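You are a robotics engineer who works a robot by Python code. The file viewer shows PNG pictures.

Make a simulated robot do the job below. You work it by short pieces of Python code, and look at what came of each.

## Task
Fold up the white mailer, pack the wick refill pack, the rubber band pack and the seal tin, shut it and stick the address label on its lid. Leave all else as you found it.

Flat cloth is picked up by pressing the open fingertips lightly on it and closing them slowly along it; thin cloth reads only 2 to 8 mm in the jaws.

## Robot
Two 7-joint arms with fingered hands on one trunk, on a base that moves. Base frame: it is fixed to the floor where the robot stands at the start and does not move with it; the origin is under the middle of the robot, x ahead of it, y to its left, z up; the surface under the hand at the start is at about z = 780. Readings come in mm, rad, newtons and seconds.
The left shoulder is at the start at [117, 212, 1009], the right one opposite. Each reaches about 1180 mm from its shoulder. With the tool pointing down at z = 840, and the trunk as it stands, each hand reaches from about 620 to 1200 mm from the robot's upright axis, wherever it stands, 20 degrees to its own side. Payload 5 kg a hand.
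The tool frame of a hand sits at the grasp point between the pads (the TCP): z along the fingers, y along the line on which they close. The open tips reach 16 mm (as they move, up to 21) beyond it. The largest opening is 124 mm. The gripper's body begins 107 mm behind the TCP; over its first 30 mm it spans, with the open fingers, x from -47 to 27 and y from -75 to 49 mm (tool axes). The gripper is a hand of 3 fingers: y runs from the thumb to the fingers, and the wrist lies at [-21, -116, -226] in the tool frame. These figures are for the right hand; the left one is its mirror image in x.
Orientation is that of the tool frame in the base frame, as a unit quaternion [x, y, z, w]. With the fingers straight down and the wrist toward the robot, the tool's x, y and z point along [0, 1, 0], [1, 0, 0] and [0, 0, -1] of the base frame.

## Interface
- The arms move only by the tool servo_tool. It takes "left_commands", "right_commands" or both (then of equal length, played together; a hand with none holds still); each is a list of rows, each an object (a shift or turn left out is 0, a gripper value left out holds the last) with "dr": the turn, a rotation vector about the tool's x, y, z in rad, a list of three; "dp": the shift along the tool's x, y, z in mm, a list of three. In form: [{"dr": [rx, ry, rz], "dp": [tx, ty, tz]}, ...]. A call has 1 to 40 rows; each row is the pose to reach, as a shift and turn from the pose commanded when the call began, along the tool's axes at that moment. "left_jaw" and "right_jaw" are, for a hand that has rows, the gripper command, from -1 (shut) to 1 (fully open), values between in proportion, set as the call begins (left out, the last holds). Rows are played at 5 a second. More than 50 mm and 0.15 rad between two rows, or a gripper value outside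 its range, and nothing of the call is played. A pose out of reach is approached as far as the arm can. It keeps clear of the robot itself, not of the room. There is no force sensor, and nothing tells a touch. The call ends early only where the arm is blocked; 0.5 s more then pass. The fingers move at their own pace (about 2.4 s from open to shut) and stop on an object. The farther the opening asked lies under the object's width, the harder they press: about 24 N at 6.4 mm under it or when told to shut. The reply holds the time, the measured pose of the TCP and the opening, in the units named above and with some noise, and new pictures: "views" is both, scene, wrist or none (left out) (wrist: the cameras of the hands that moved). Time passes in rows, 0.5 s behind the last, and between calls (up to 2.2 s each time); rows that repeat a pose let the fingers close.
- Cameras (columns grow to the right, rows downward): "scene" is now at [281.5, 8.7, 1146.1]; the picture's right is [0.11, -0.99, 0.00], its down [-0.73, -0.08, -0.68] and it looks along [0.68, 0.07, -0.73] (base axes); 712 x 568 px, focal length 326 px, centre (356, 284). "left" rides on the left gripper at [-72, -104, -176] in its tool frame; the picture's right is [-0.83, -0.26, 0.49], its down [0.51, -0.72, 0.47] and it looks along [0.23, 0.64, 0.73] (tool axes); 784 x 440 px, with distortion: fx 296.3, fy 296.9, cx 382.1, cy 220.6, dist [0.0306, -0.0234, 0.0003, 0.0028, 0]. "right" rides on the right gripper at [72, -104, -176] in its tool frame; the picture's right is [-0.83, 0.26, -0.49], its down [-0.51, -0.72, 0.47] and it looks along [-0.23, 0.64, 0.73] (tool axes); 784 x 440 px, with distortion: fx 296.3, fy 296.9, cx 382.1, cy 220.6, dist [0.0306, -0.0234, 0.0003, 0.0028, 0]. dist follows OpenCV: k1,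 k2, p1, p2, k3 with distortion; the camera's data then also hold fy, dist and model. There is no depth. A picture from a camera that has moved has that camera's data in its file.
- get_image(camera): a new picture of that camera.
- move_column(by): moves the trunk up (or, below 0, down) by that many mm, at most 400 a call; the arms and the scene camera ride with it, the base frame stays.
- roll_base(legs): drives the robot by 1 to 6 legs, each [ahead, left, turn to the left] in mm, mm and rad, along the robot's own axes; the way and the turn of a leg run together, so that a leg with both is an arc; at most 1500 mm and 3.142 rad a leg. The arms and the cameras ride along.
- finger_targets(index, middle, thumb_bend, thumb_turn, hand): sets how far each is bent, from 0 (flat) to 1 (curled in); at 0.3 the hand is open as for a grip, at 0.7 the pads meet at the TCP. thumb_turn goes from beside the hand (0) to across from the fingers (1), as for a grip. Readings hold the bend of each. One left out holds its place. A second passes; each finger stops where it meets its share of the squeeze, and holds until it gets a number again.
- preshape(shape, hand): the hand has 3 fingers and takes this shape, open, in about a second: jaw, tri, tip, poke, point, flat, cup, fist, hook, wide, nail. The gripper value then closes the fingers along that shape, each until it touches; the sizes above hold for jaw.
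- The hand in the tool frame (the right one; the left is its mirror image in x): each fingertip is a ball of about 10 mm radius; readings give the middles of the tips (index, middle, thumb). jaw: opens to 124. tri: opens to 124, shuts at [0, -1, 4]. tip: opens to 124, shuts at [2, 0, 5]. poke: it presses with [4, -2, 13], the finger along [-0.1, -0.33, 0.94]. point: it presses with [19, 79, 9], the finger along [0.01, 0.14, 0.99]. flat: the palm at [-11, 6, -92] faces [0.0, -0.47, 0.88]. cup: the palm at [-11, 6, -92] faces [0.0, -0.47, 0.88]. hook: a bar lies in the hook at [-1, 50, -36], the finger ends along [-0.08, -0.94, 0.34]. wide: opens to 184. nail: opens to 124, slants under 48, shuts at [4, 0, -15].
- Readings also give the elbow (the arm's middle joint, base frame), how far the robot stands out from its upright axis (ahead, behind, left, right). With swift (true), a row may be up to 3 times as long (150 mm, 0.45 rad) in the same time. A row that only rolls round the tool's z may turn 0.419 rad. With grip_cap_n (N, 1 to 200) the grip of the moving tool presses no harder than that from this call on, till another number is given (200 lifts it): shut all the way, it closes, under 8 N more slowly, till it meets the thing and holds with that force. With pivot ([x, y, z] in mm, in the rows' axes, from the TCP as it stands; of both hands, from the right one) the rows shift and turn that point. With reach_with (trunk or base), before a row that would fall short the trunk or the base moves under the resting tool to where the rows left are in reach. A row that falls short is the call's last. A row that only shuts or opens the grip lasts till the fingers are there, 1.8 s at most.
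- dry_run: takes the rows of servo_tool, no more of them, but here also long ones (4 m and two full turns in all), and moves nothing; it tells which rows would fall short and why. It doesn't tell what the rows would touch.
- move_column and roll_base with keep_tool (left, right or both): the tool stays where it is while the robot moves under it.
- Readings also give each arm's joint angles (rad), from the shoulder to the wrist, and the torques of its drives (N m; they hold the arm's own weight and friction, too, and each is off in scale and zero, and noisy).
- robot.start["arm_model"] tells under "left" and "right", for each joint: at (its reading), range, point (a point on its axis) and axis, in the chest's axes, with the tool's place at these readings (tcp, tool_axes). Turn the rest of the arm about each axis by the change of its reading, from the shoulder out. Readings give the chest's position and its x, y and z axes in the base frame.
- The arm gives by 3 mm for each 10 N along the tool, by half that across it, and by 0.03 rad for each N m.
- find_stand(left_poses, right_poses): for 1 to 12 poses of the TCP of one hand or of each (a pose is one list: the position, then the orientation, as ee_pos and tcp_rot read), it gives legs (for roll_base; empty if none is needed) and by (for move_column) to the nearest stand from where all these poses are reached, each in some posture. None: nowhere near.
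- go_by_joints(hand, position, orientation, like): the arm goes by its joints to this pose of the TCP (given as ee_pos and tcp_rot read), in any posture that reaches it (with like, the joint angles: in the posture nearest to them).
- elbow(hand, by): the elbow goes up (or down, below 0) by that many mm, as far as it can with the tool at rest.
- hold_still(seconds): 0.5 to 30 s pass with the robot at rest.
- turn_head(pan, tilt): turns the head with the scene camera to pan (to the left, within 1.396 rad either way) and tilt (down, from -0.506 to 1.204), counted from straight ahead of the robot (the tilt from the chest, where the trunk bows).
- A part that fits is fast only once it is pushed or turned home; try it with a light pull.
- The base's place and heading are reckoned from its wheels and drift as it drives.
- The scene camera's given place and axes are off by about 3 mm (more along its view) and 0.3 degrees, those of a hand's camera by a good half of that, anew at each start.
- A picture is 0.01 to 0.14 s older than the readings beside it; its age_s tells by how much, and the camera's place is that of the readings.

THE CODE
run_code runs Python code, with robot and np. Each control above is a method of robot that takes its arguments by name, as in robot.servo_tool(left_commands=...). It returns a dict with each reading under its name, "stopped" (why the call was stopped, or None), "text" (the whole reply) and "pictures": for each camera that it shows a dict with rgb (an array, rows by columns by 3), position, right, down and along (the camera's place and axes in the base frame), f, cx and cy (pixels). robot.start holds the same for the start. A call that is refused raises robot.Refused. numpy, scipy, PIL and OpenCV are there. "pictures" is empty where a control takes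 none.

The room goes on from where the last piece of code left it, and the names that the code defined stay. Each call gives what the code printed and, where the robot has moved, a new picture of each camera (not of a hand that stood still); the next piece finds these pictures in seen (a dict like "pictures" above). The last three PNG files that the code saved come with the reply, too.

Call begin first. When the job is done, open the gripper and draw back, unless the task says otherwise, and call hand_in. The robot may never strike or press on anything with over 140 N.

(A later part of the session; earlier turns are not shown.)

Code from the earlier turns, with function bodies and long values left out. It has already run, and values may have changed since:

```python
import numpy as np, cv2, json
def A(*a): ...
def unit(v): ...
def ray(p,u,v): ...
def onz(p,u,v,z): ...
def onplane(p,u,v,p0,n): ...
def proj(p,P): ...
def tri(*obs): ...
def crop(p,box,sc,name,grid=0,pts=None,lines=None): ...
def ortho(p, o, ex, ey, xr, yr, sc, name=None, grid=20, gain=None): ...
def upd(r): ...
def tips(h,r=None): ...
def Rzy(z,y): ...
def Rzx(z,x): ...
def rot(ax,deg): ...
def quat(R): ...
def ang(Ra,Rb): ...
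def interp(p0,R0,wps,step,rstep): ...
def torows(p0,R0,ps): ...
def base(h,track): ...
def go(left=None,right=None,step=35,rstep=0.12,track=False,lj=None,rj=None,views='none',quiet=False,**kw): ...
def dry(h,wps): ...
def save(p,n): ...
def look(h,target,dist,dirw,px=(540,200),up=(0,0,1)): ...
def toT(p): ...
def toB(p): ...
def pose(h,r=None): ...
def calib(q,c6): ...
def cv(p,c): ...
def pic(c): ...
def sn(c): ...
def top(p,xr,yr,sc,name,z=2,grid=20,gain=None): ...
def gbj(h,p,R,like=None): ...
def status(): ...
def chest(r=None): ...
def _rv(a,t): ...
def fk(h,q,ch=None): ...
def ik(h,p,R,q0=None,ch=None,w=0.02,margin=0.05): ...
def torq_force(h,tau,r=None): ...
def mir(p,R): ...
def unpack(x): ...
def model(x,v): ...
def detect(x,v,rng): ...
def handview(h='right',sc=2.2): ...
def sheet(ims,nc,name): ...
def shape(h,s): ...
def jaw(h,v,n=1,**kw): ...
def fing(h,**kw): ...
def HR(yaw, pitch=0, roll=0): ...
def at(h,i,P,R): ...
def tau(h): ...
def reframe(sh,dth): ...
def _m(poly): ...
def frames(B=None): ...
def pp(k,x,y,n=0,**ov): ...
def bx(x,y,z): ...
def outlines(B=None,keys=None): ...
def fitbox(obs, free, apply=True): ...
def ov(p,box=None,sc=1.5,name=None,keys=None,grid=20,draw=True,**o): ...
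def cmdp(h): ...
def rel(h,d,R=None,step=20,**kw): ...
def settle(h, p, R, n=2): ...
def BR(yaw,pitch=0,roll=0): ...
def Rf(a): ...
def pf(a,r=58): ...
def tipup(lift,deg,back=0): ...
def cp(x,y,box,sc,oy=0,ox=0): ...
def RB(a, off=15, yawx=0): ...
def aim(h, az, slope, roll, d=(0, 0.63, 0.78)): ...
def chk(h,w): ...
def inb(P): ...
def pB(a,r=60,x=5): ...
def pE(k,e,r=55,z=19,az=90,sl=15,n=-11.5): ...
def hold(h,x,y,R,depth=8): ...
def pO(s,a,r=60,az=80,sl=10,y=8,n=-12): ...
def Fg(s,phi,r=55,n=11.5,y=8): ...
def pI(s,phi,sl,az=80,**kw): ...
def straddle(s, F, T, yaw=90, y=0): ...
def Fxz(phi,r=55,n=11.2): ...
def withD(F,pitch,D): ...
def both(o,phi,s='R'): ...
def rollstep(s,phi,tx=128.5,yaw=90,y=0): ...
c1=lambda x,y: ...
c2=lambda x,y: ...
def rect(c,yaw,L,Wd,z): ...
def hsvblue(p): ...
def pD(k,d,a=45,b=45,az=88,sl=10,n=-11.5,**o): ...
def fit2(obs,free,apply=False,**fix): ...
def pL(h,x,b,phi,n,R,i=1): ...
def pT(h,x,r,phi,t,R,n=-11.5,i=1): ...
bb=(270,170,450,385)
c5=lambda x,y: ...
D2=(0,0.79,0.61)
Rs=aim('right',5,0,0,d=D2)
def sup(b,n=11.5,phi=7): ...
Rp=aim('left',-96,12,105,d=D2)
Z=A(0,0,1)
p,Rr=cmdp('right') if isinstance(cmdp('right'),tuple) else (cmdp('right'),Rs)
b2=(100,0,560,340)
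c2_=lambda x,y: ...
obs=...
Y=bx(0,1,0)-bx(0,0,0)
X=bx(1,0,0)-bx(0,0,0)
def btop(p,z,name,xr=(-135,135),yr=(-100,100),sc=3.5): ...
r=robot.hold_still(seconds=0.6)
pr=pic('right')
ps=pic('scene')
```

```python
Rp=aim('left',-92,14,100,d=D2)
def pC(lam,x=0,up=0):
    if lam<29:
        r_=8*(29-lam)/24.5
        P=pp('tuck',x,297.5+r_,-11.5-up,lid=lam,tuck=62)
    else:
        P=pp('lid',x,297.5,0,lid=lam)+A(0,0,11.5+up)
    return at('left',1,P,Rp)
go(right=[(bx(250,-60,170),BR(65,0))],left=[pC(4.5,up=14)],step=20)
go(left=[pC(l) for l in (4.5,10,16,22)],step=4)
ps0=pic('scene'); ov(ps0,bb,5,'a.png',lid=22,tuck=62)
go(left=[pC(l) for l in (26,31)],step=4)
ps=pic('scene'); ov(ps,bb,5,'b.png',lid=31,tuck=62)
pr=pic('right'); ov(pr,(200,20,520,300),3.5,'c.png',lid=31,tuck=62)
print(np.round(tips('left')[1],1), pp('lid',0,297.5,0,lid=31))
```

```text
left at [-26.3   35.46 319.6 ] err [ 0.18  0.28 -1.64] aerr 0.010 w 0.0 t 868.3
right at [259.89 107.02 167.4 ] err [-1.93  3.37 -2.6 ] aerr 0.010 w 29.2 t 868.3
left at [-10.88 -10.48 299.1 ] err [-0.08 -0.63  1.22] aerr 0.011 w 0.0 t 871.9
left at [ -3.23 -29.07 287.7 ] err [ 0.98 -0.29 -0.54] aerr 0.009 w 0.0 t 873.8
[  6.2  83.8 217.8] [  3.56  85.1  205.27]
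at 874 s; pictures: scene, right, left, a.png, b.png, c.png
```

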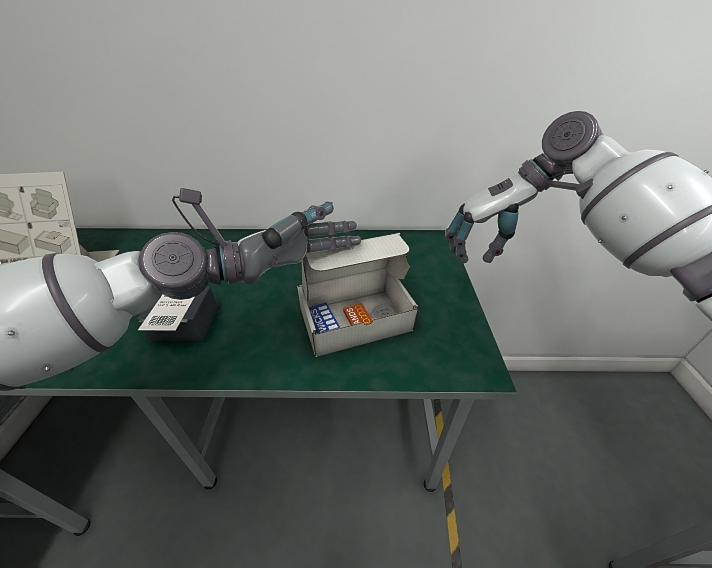

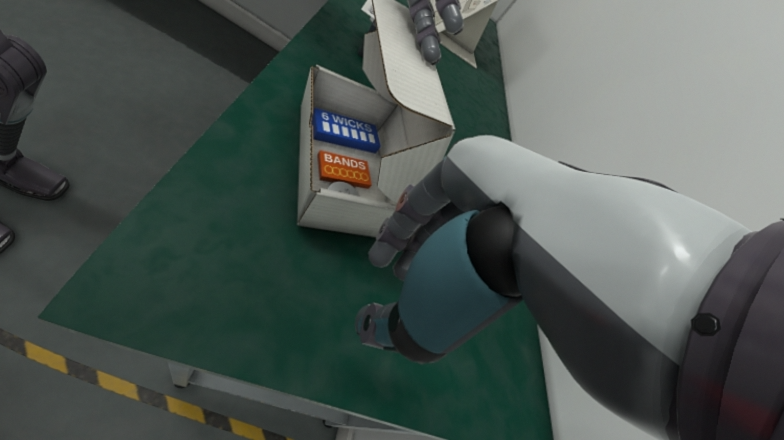

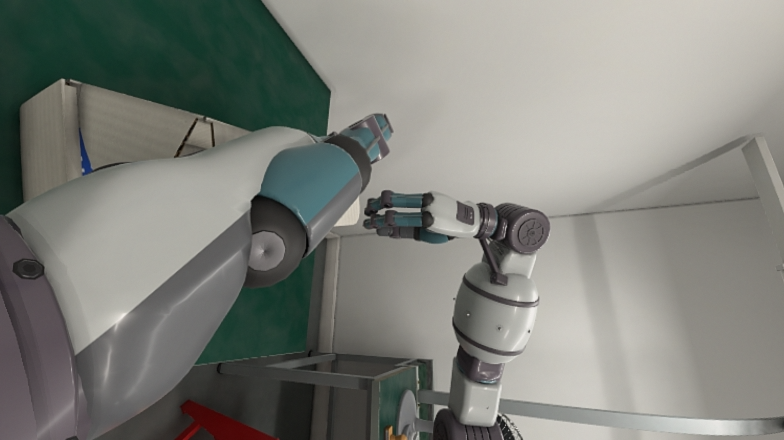

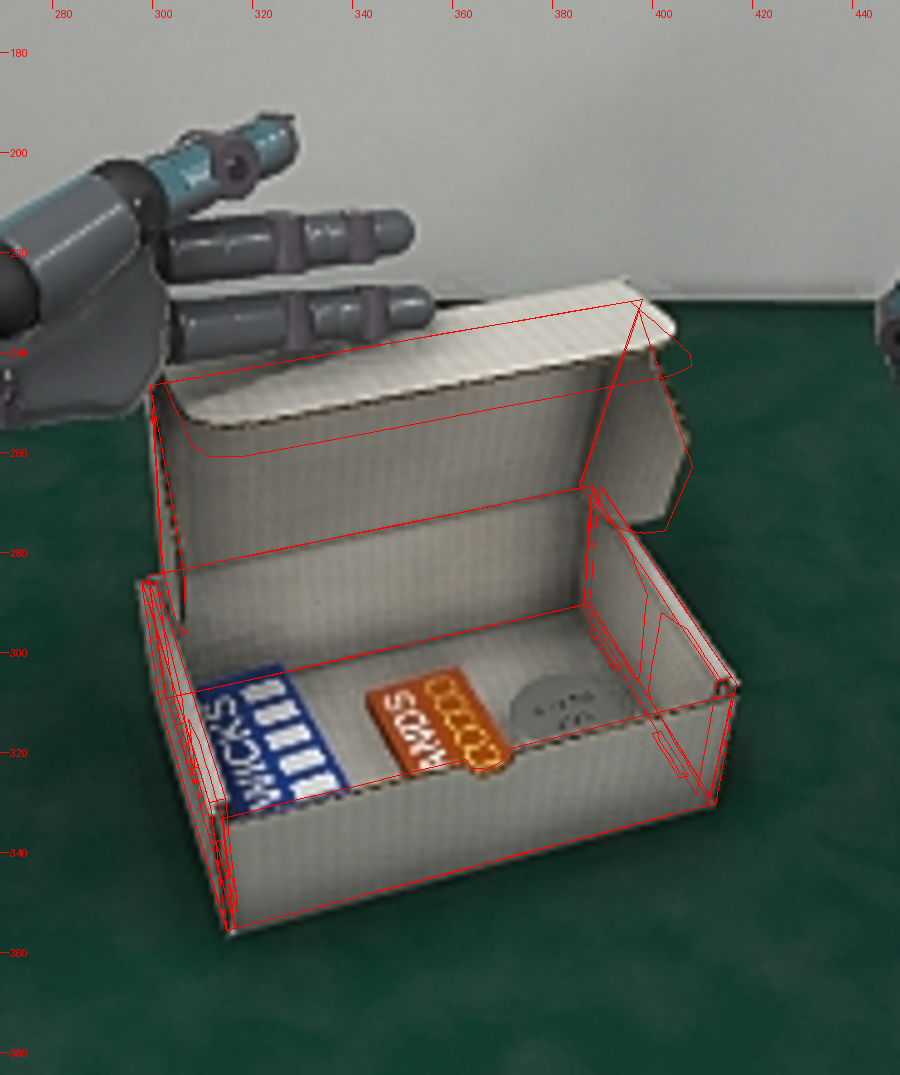

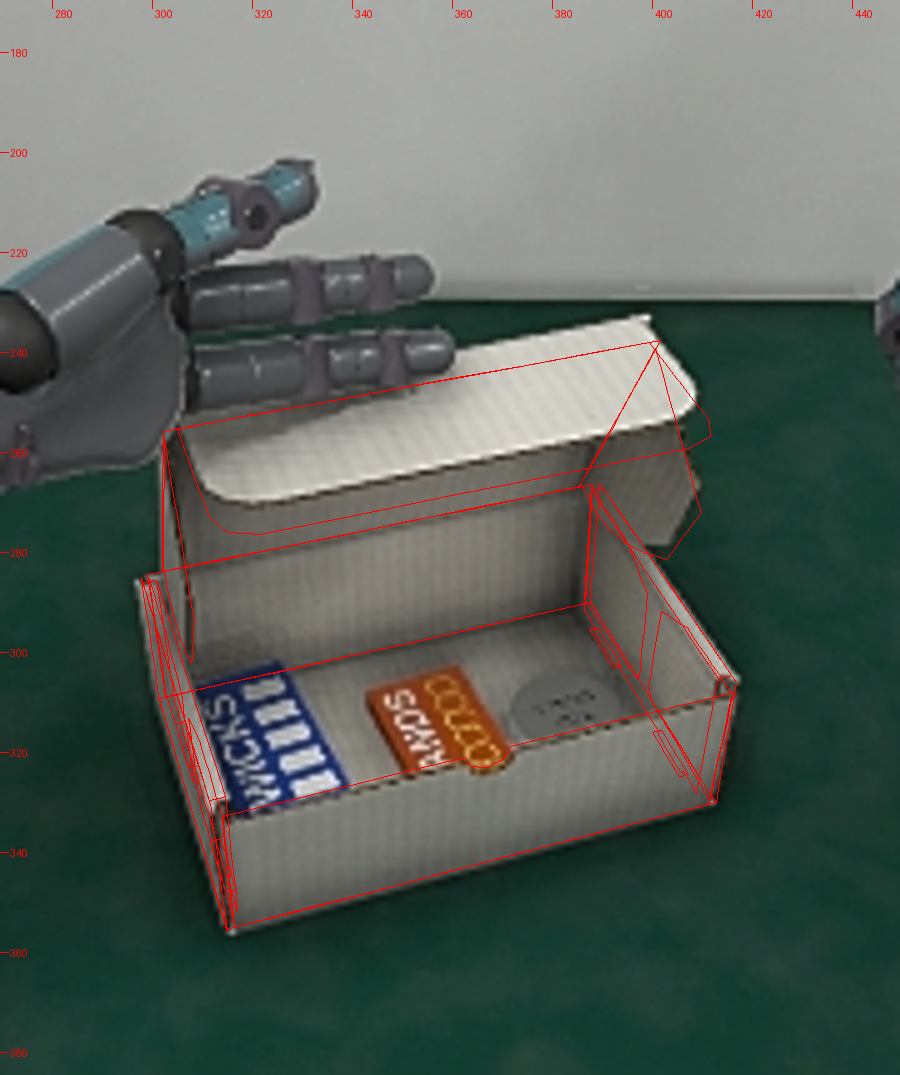

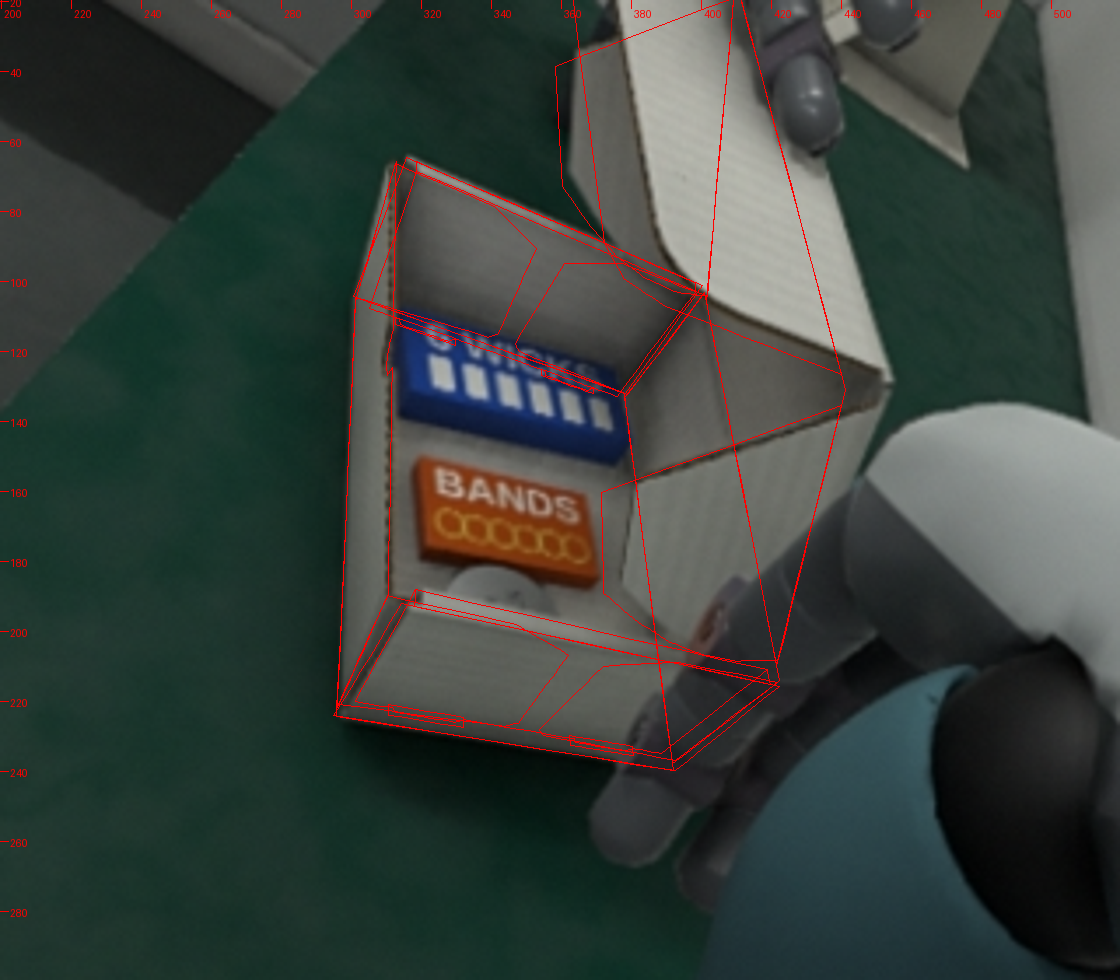

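```python
def pC2(lam,x=0,back=3,up=0):
    P=pp('lid',x,297.5,0,lid=lam)+A(0,0,11.5+up)+back*Y
    return at('left',1,P,Rp)
go(left=[pC2(l) for l in (36,42)],step=4)
ps=pic('scene'); ov(ps,bb,5,'b.png',lid=40,tuck=62)
pr=pic('right'); ov(pr,(200,20,520,300),3.5,'c.png',lid=40,tuck=62)
print(np.round(inb(tips('left')[1]),1), inb(pp('lid',0,297.5,0,lid=40)), np.round(tau('left'),1))
```

```text
left at [  3.72 -48.05 276.2 ] err [ 2.83 -2.05  4.31] aerr 0.016 w 0.0 t 875.7
[  0.9 -12.6 207.7] [  0.   -11.57 192.71] [25.6 15.5 13.1  0.8 -0.1  0.3  0.5]
at 876 s; pictures: scene, left, b.png, c.png
```

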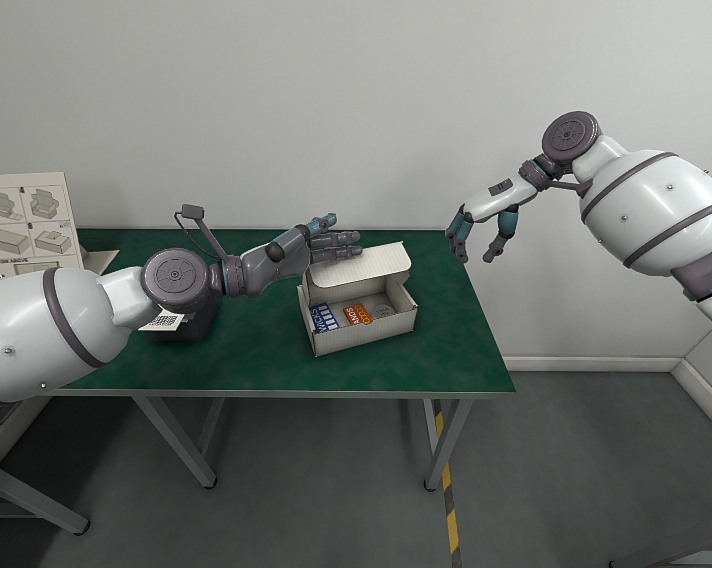

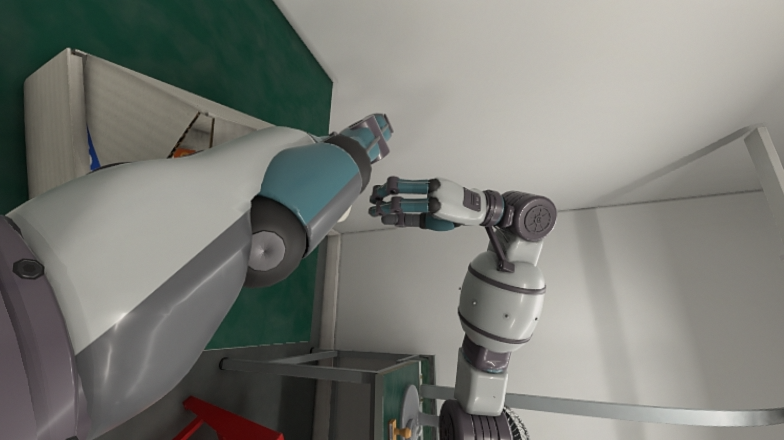

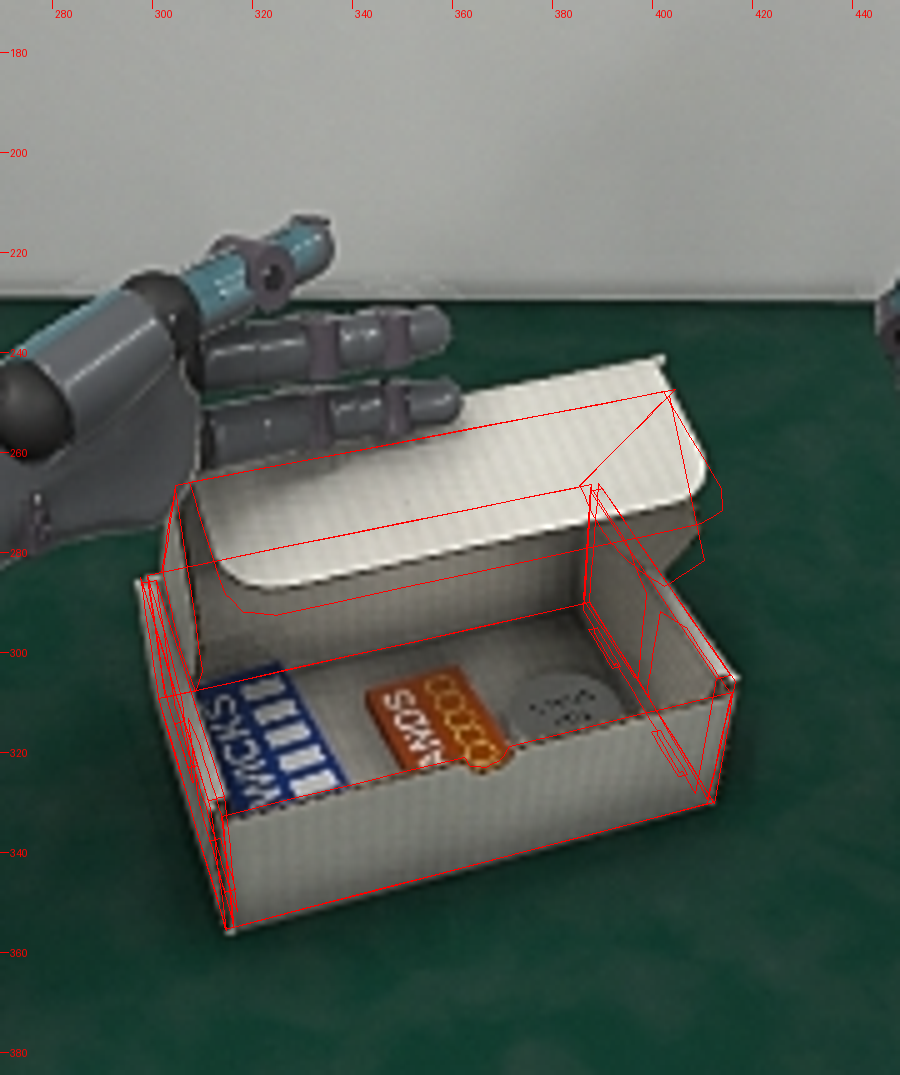

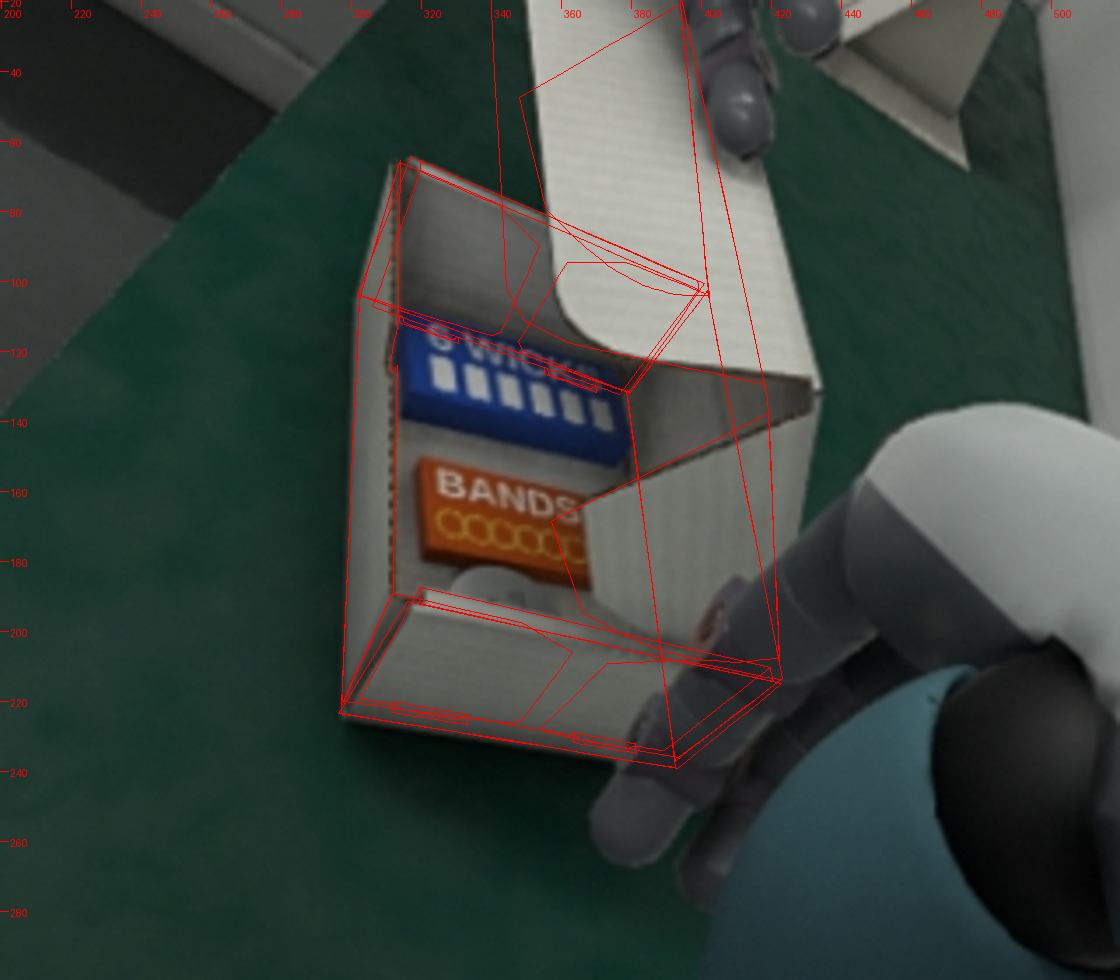

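```python
pl=pic('left'); ps=pic('scene')
crop(ps,(370,235,425,305),14,'a.png')
crop(ps,(285,245,335,325),12,'b.png')
crop(pl,(10,30,260,190),5,'c.png')
```

```text
at 876 s; pictures: a.png, b.png, c.png
```

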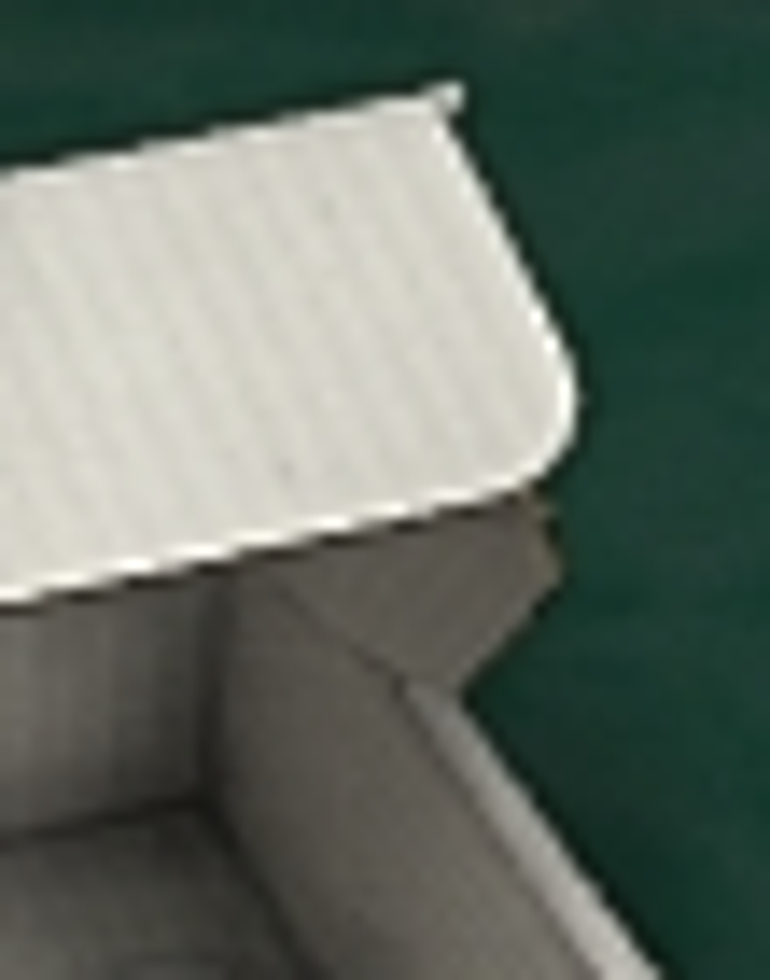

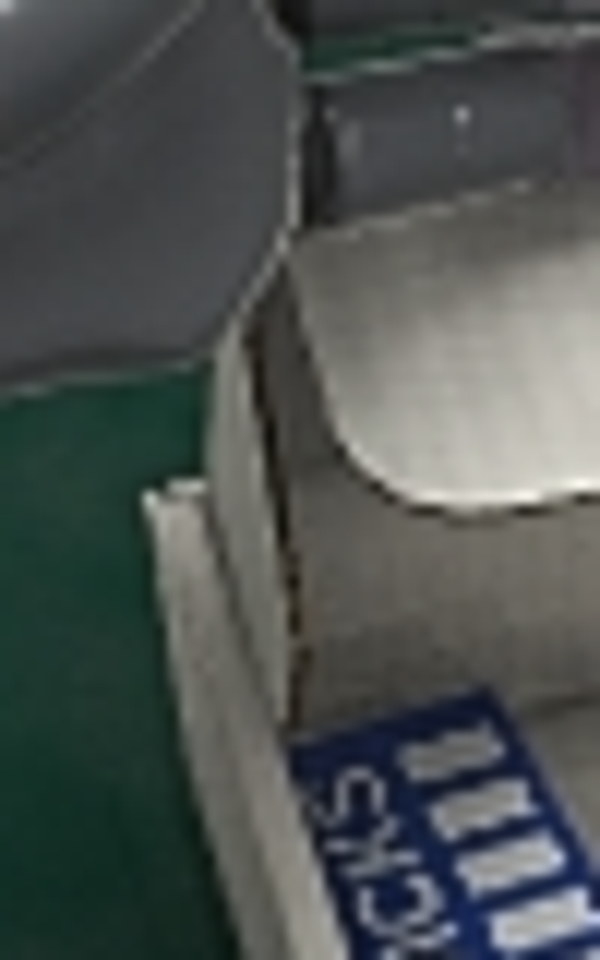

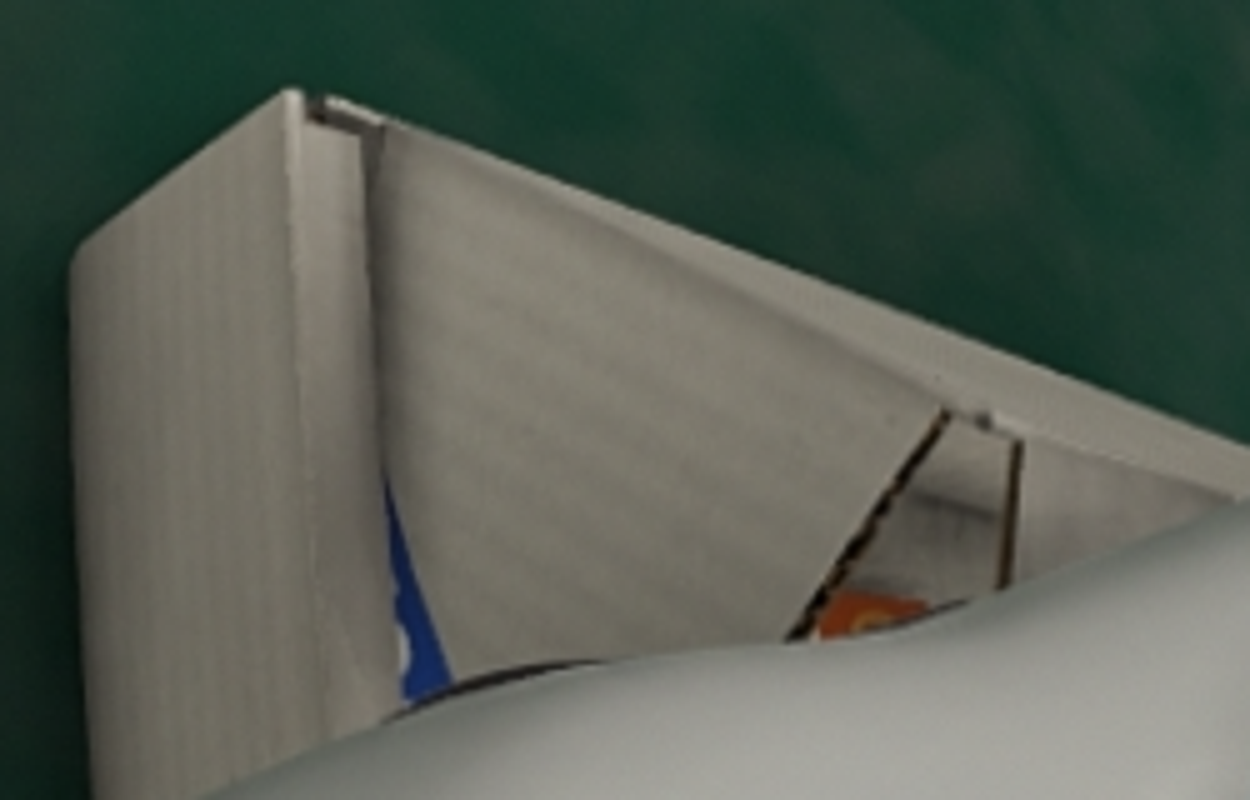

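```python
go(left=[pC2(l,back=b_) for l,b_ in ((47,5),(52,6),(57,6))],step=4)
ps=pic('scene'); ov(ps,bb,5,'b.png',lid=52,tuck=62)
pr=pic('right'); ov(pr,(200,20,520,300),3.5,'c.png',lid=52,tuck=62)
print(np.round(inb(tips('left')[1]),1), inb(pp('lid',0,297.5,0,lid=52)), np.round(tau('left'),1))
```

```text
left at [  8.66 -69.32 241.8 ] err [-2.17 -0.84 -1.64] aerr 0.020 w 0.0 t 878.5
[ -4.1 -33.2 167.3] [ -0.   -33.37 171.66] [29.8 14.4 16.6  4.2 -0.2  1.2 -0. ]
at 878 s; pictures: scene, left, b.png, c.png
```

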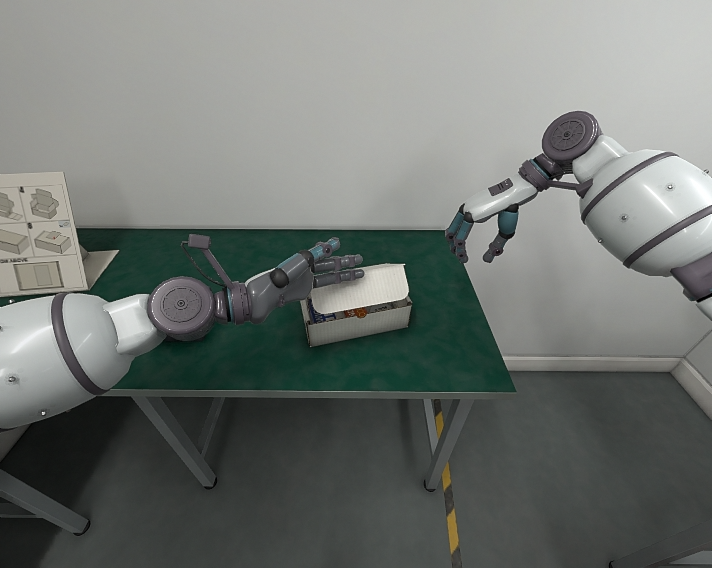

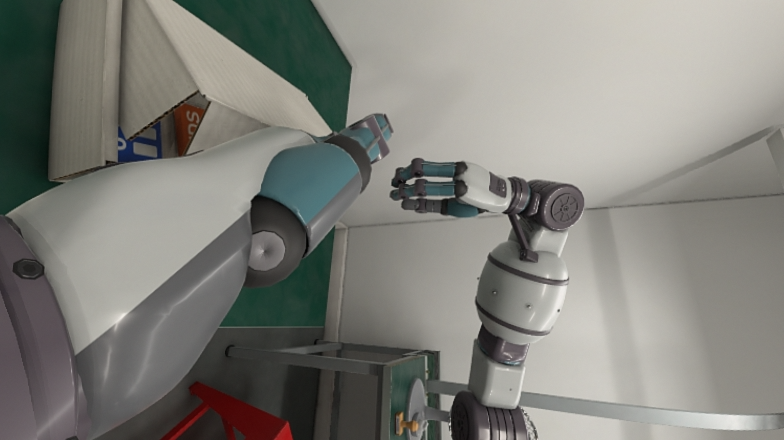

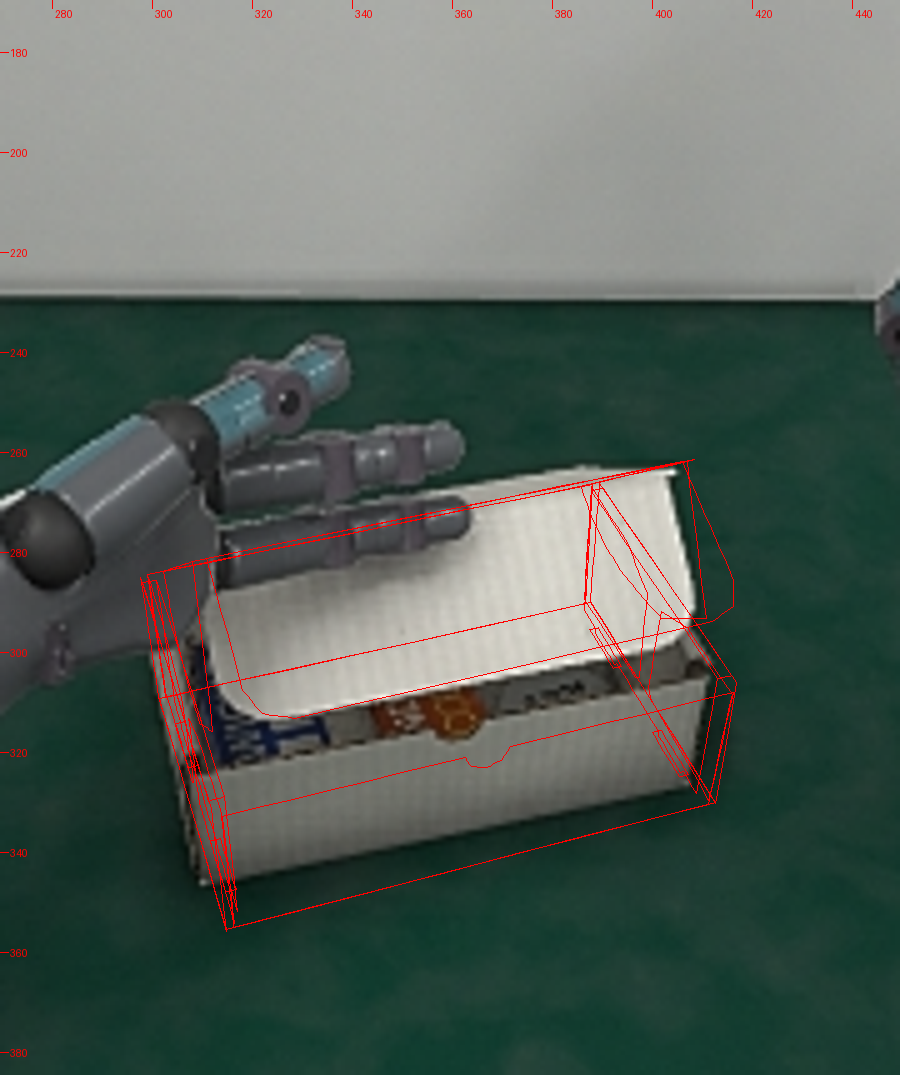

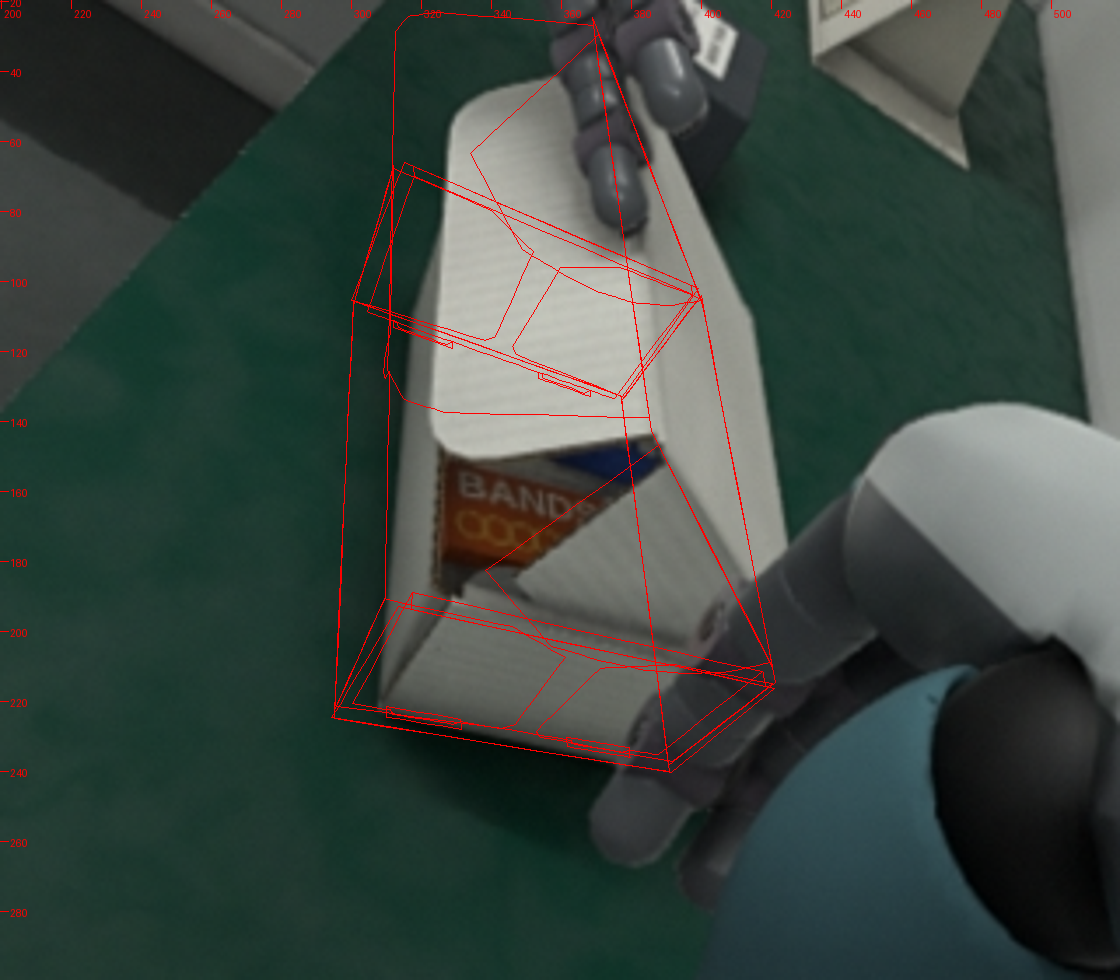

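```python
p,_=pose('left')
go(left=[(p+10*Z+8*Y,Rp),(p+35*Z+28*Y,Rp),(p+70*Z+40*Y,Rp)],step=6)
go(left=[(p+90*Z+40*Y-110*X,Rp)],step=25)
r=robot.hold_still(seconds=1); upd(r)
ps=pic('scene'); pr=pic('right')
crop(ps,bb,5,'a.png'); b2=(230,0,520,290); crop(pr,b2,3.5,'b.png')
```

```text
left at [ -4.98 -27.08 309.3 ] err [-0.49  4.46 -2.5 ] aerr 0.013 w 0.0 t 882.2
left at [-107.65  -68.74  332.3 ] err [ 0.72 -1.02  0.5 ] aerr 0.006 w 0.0 t 883.6
at 885 s; pictures: scene, left, a.png, b.png
```

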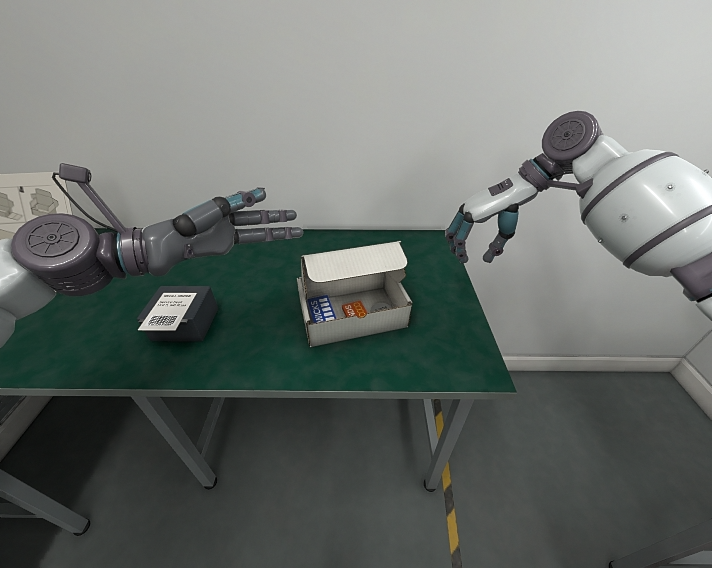

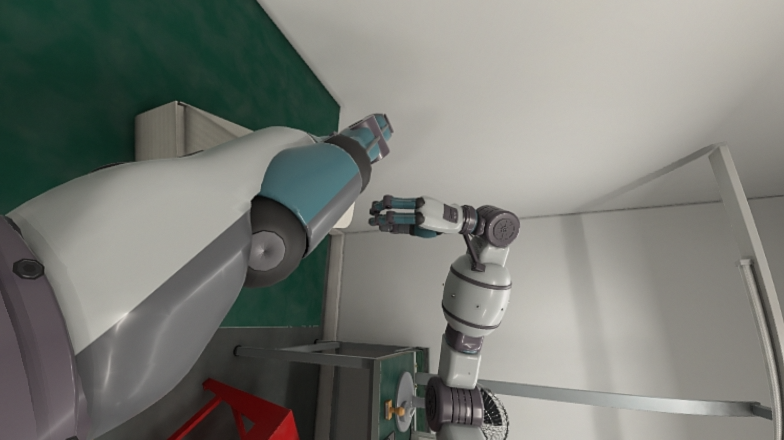

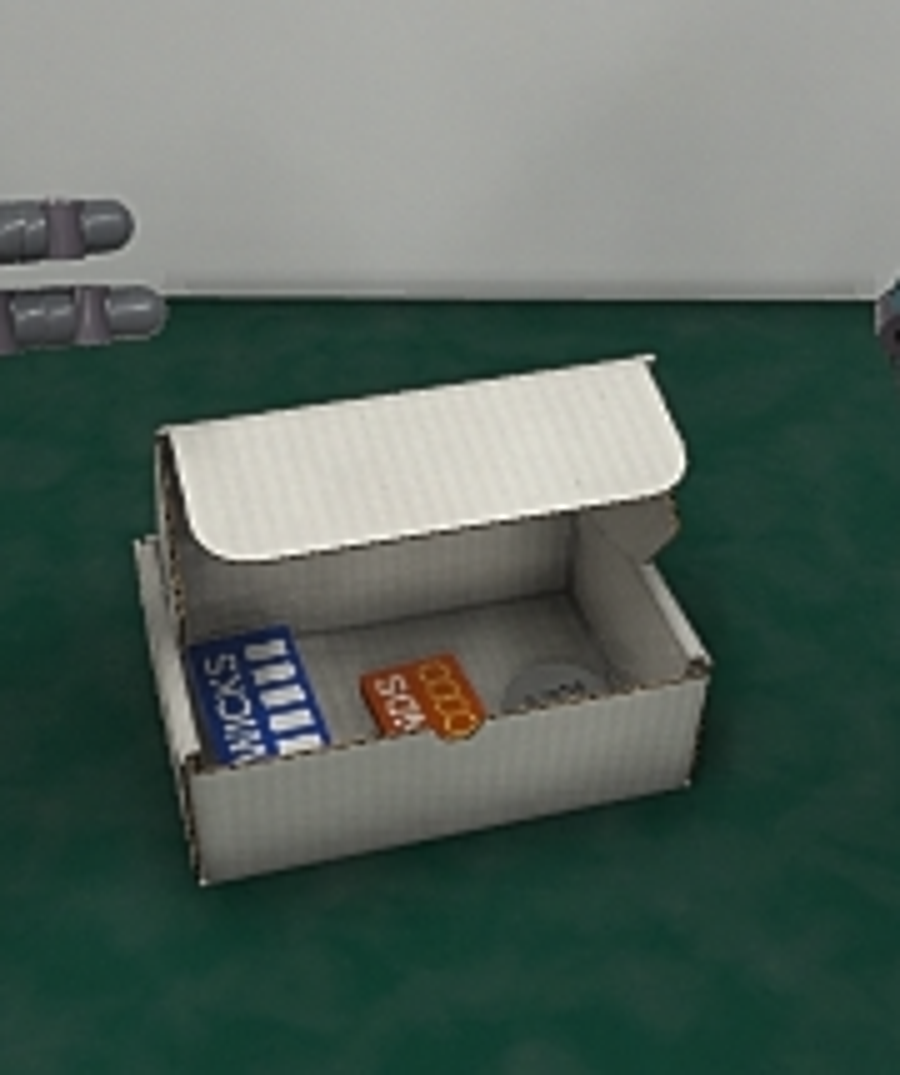

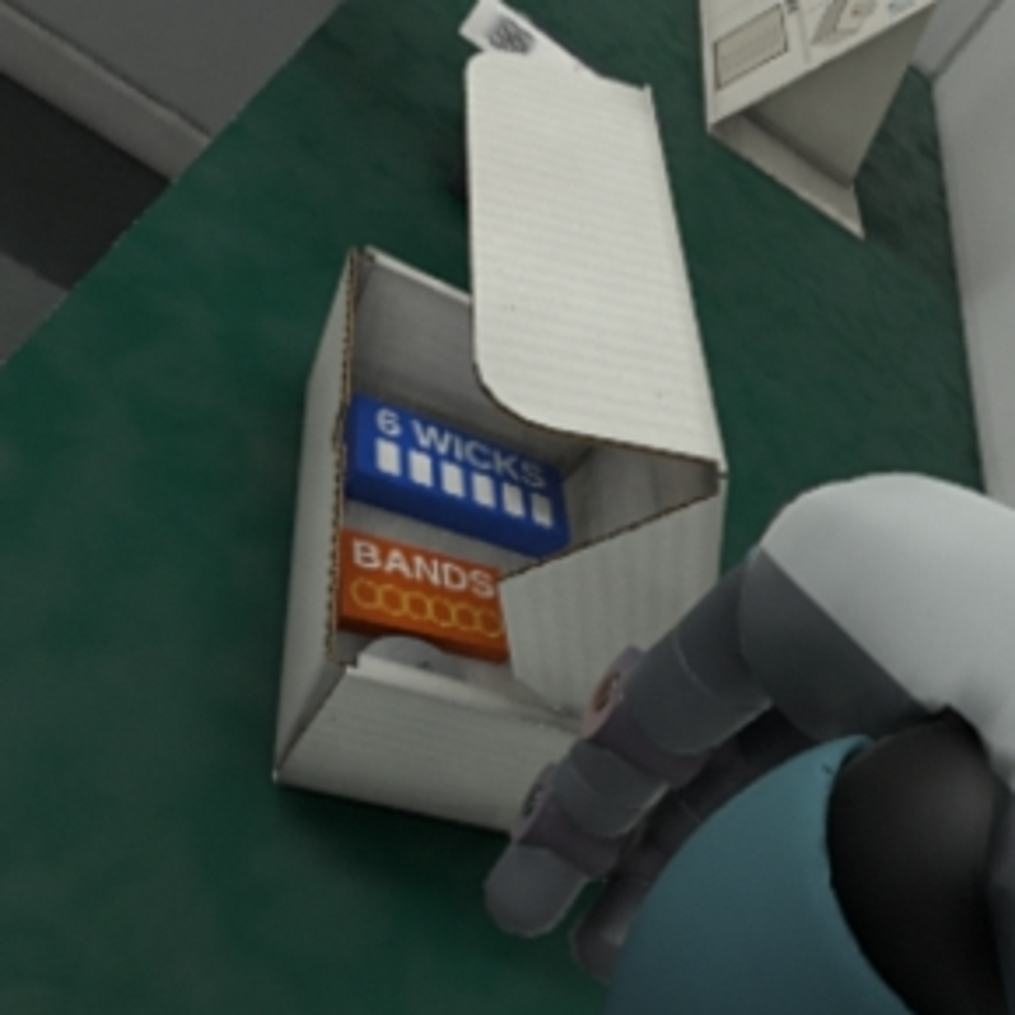

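```python
c2_=lambda x,y: cp(x,y,b2,3.5)
obs=[(ps,'F',-113,-75,-1.5,*c5(206,886)),(ps,'F',113,-75,-1.5,*c5(688,789)),(ps,'F',-113,-152.5,0,*c5(196,772)),(ps,'F',113,-152.5,0,*c5(707,674)),
     (ps,'lid',-106,297.5,0,*c5(160,433)),(ps,'lid',106,297.5,0,*c5(655,358)),
     (ps,'tuck',-80,370.5,0,*c5(255,562)),(ps,'tuck',80,370.5,0,*c5(655,495)),
     (pr,'F',113,-75,-1.5,*c2_(274,772)),(pr,'F',113,-152.5,0,*c2_(331,657)),(pr,'F',-113,-152.5,0,*c2_(355,251)),(pr,'dR',174,267,0,*c2_(501,578)),(pr,'lid',106,297.5,0,*c2_(724,472)),(pr,'lid',-106,297.5,0,*c2_(648,88)),(pr,'tuck',80,370.5,0,*c2_(474,358))]
o=fit2(obs,['x','y','th','lid','tuck','dR','F'],y=95,th=16,lid=40,tuck=62,apply=True)
Y=bx(0,1,0)-bx(0,0,0); X=bx(1,0,0)-bx(0,0,0)
ov(ps,bb,5,'a.png'); ov(pr,b2,3.5,'b.png')
for lam,t in ((55,97),(58,97),(60,97),(62,97),(58,100),(61,100),(64,100),(68,100)):
    print(lam,t,inb(pp('tuck',0,370.5,-1.5,lid=lam,tuck=t)).round(1))
print(inb(pp('F',30,-152.5,1.5)).round(1))
```

```text
{'x': -3.5, 'y': 98.3, 'th': 16.1, 'lid': 37.1, 'tuck': 66.6, 'dR': 89.1, 'F': 86.6} res [ 0.1 -0.2 -1.1 -0.8 -1.  -0.6 -0.8 -0.9 -1.6 -0.8 -1.  -0.9 -0.7 -1.2 -0.8 -1.2 -1.9 -0.1 -0.5  1.  -0.9  0.3 -0.8  0.1 -0.3  2.  -1.3  0.  -0.2
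  0.8]
55 97 [ -0.  -75.9 103.2]
58 97 [ -0.  -77.   95.2]
60 97 [ -0.  -77.5  89.8]
62 97 [  0.  -77.8  84.3]
58 100 [  0.  -73.6  93.5]
61 100 [ -0.  -74.1  85.5]
64 100 [  0.  -74.3  77.6]
68 100 [  0.  -73.9  67. ]
[ 30.  -78.1  78.5]
at 885 s; pictures: a.png, b.png
```

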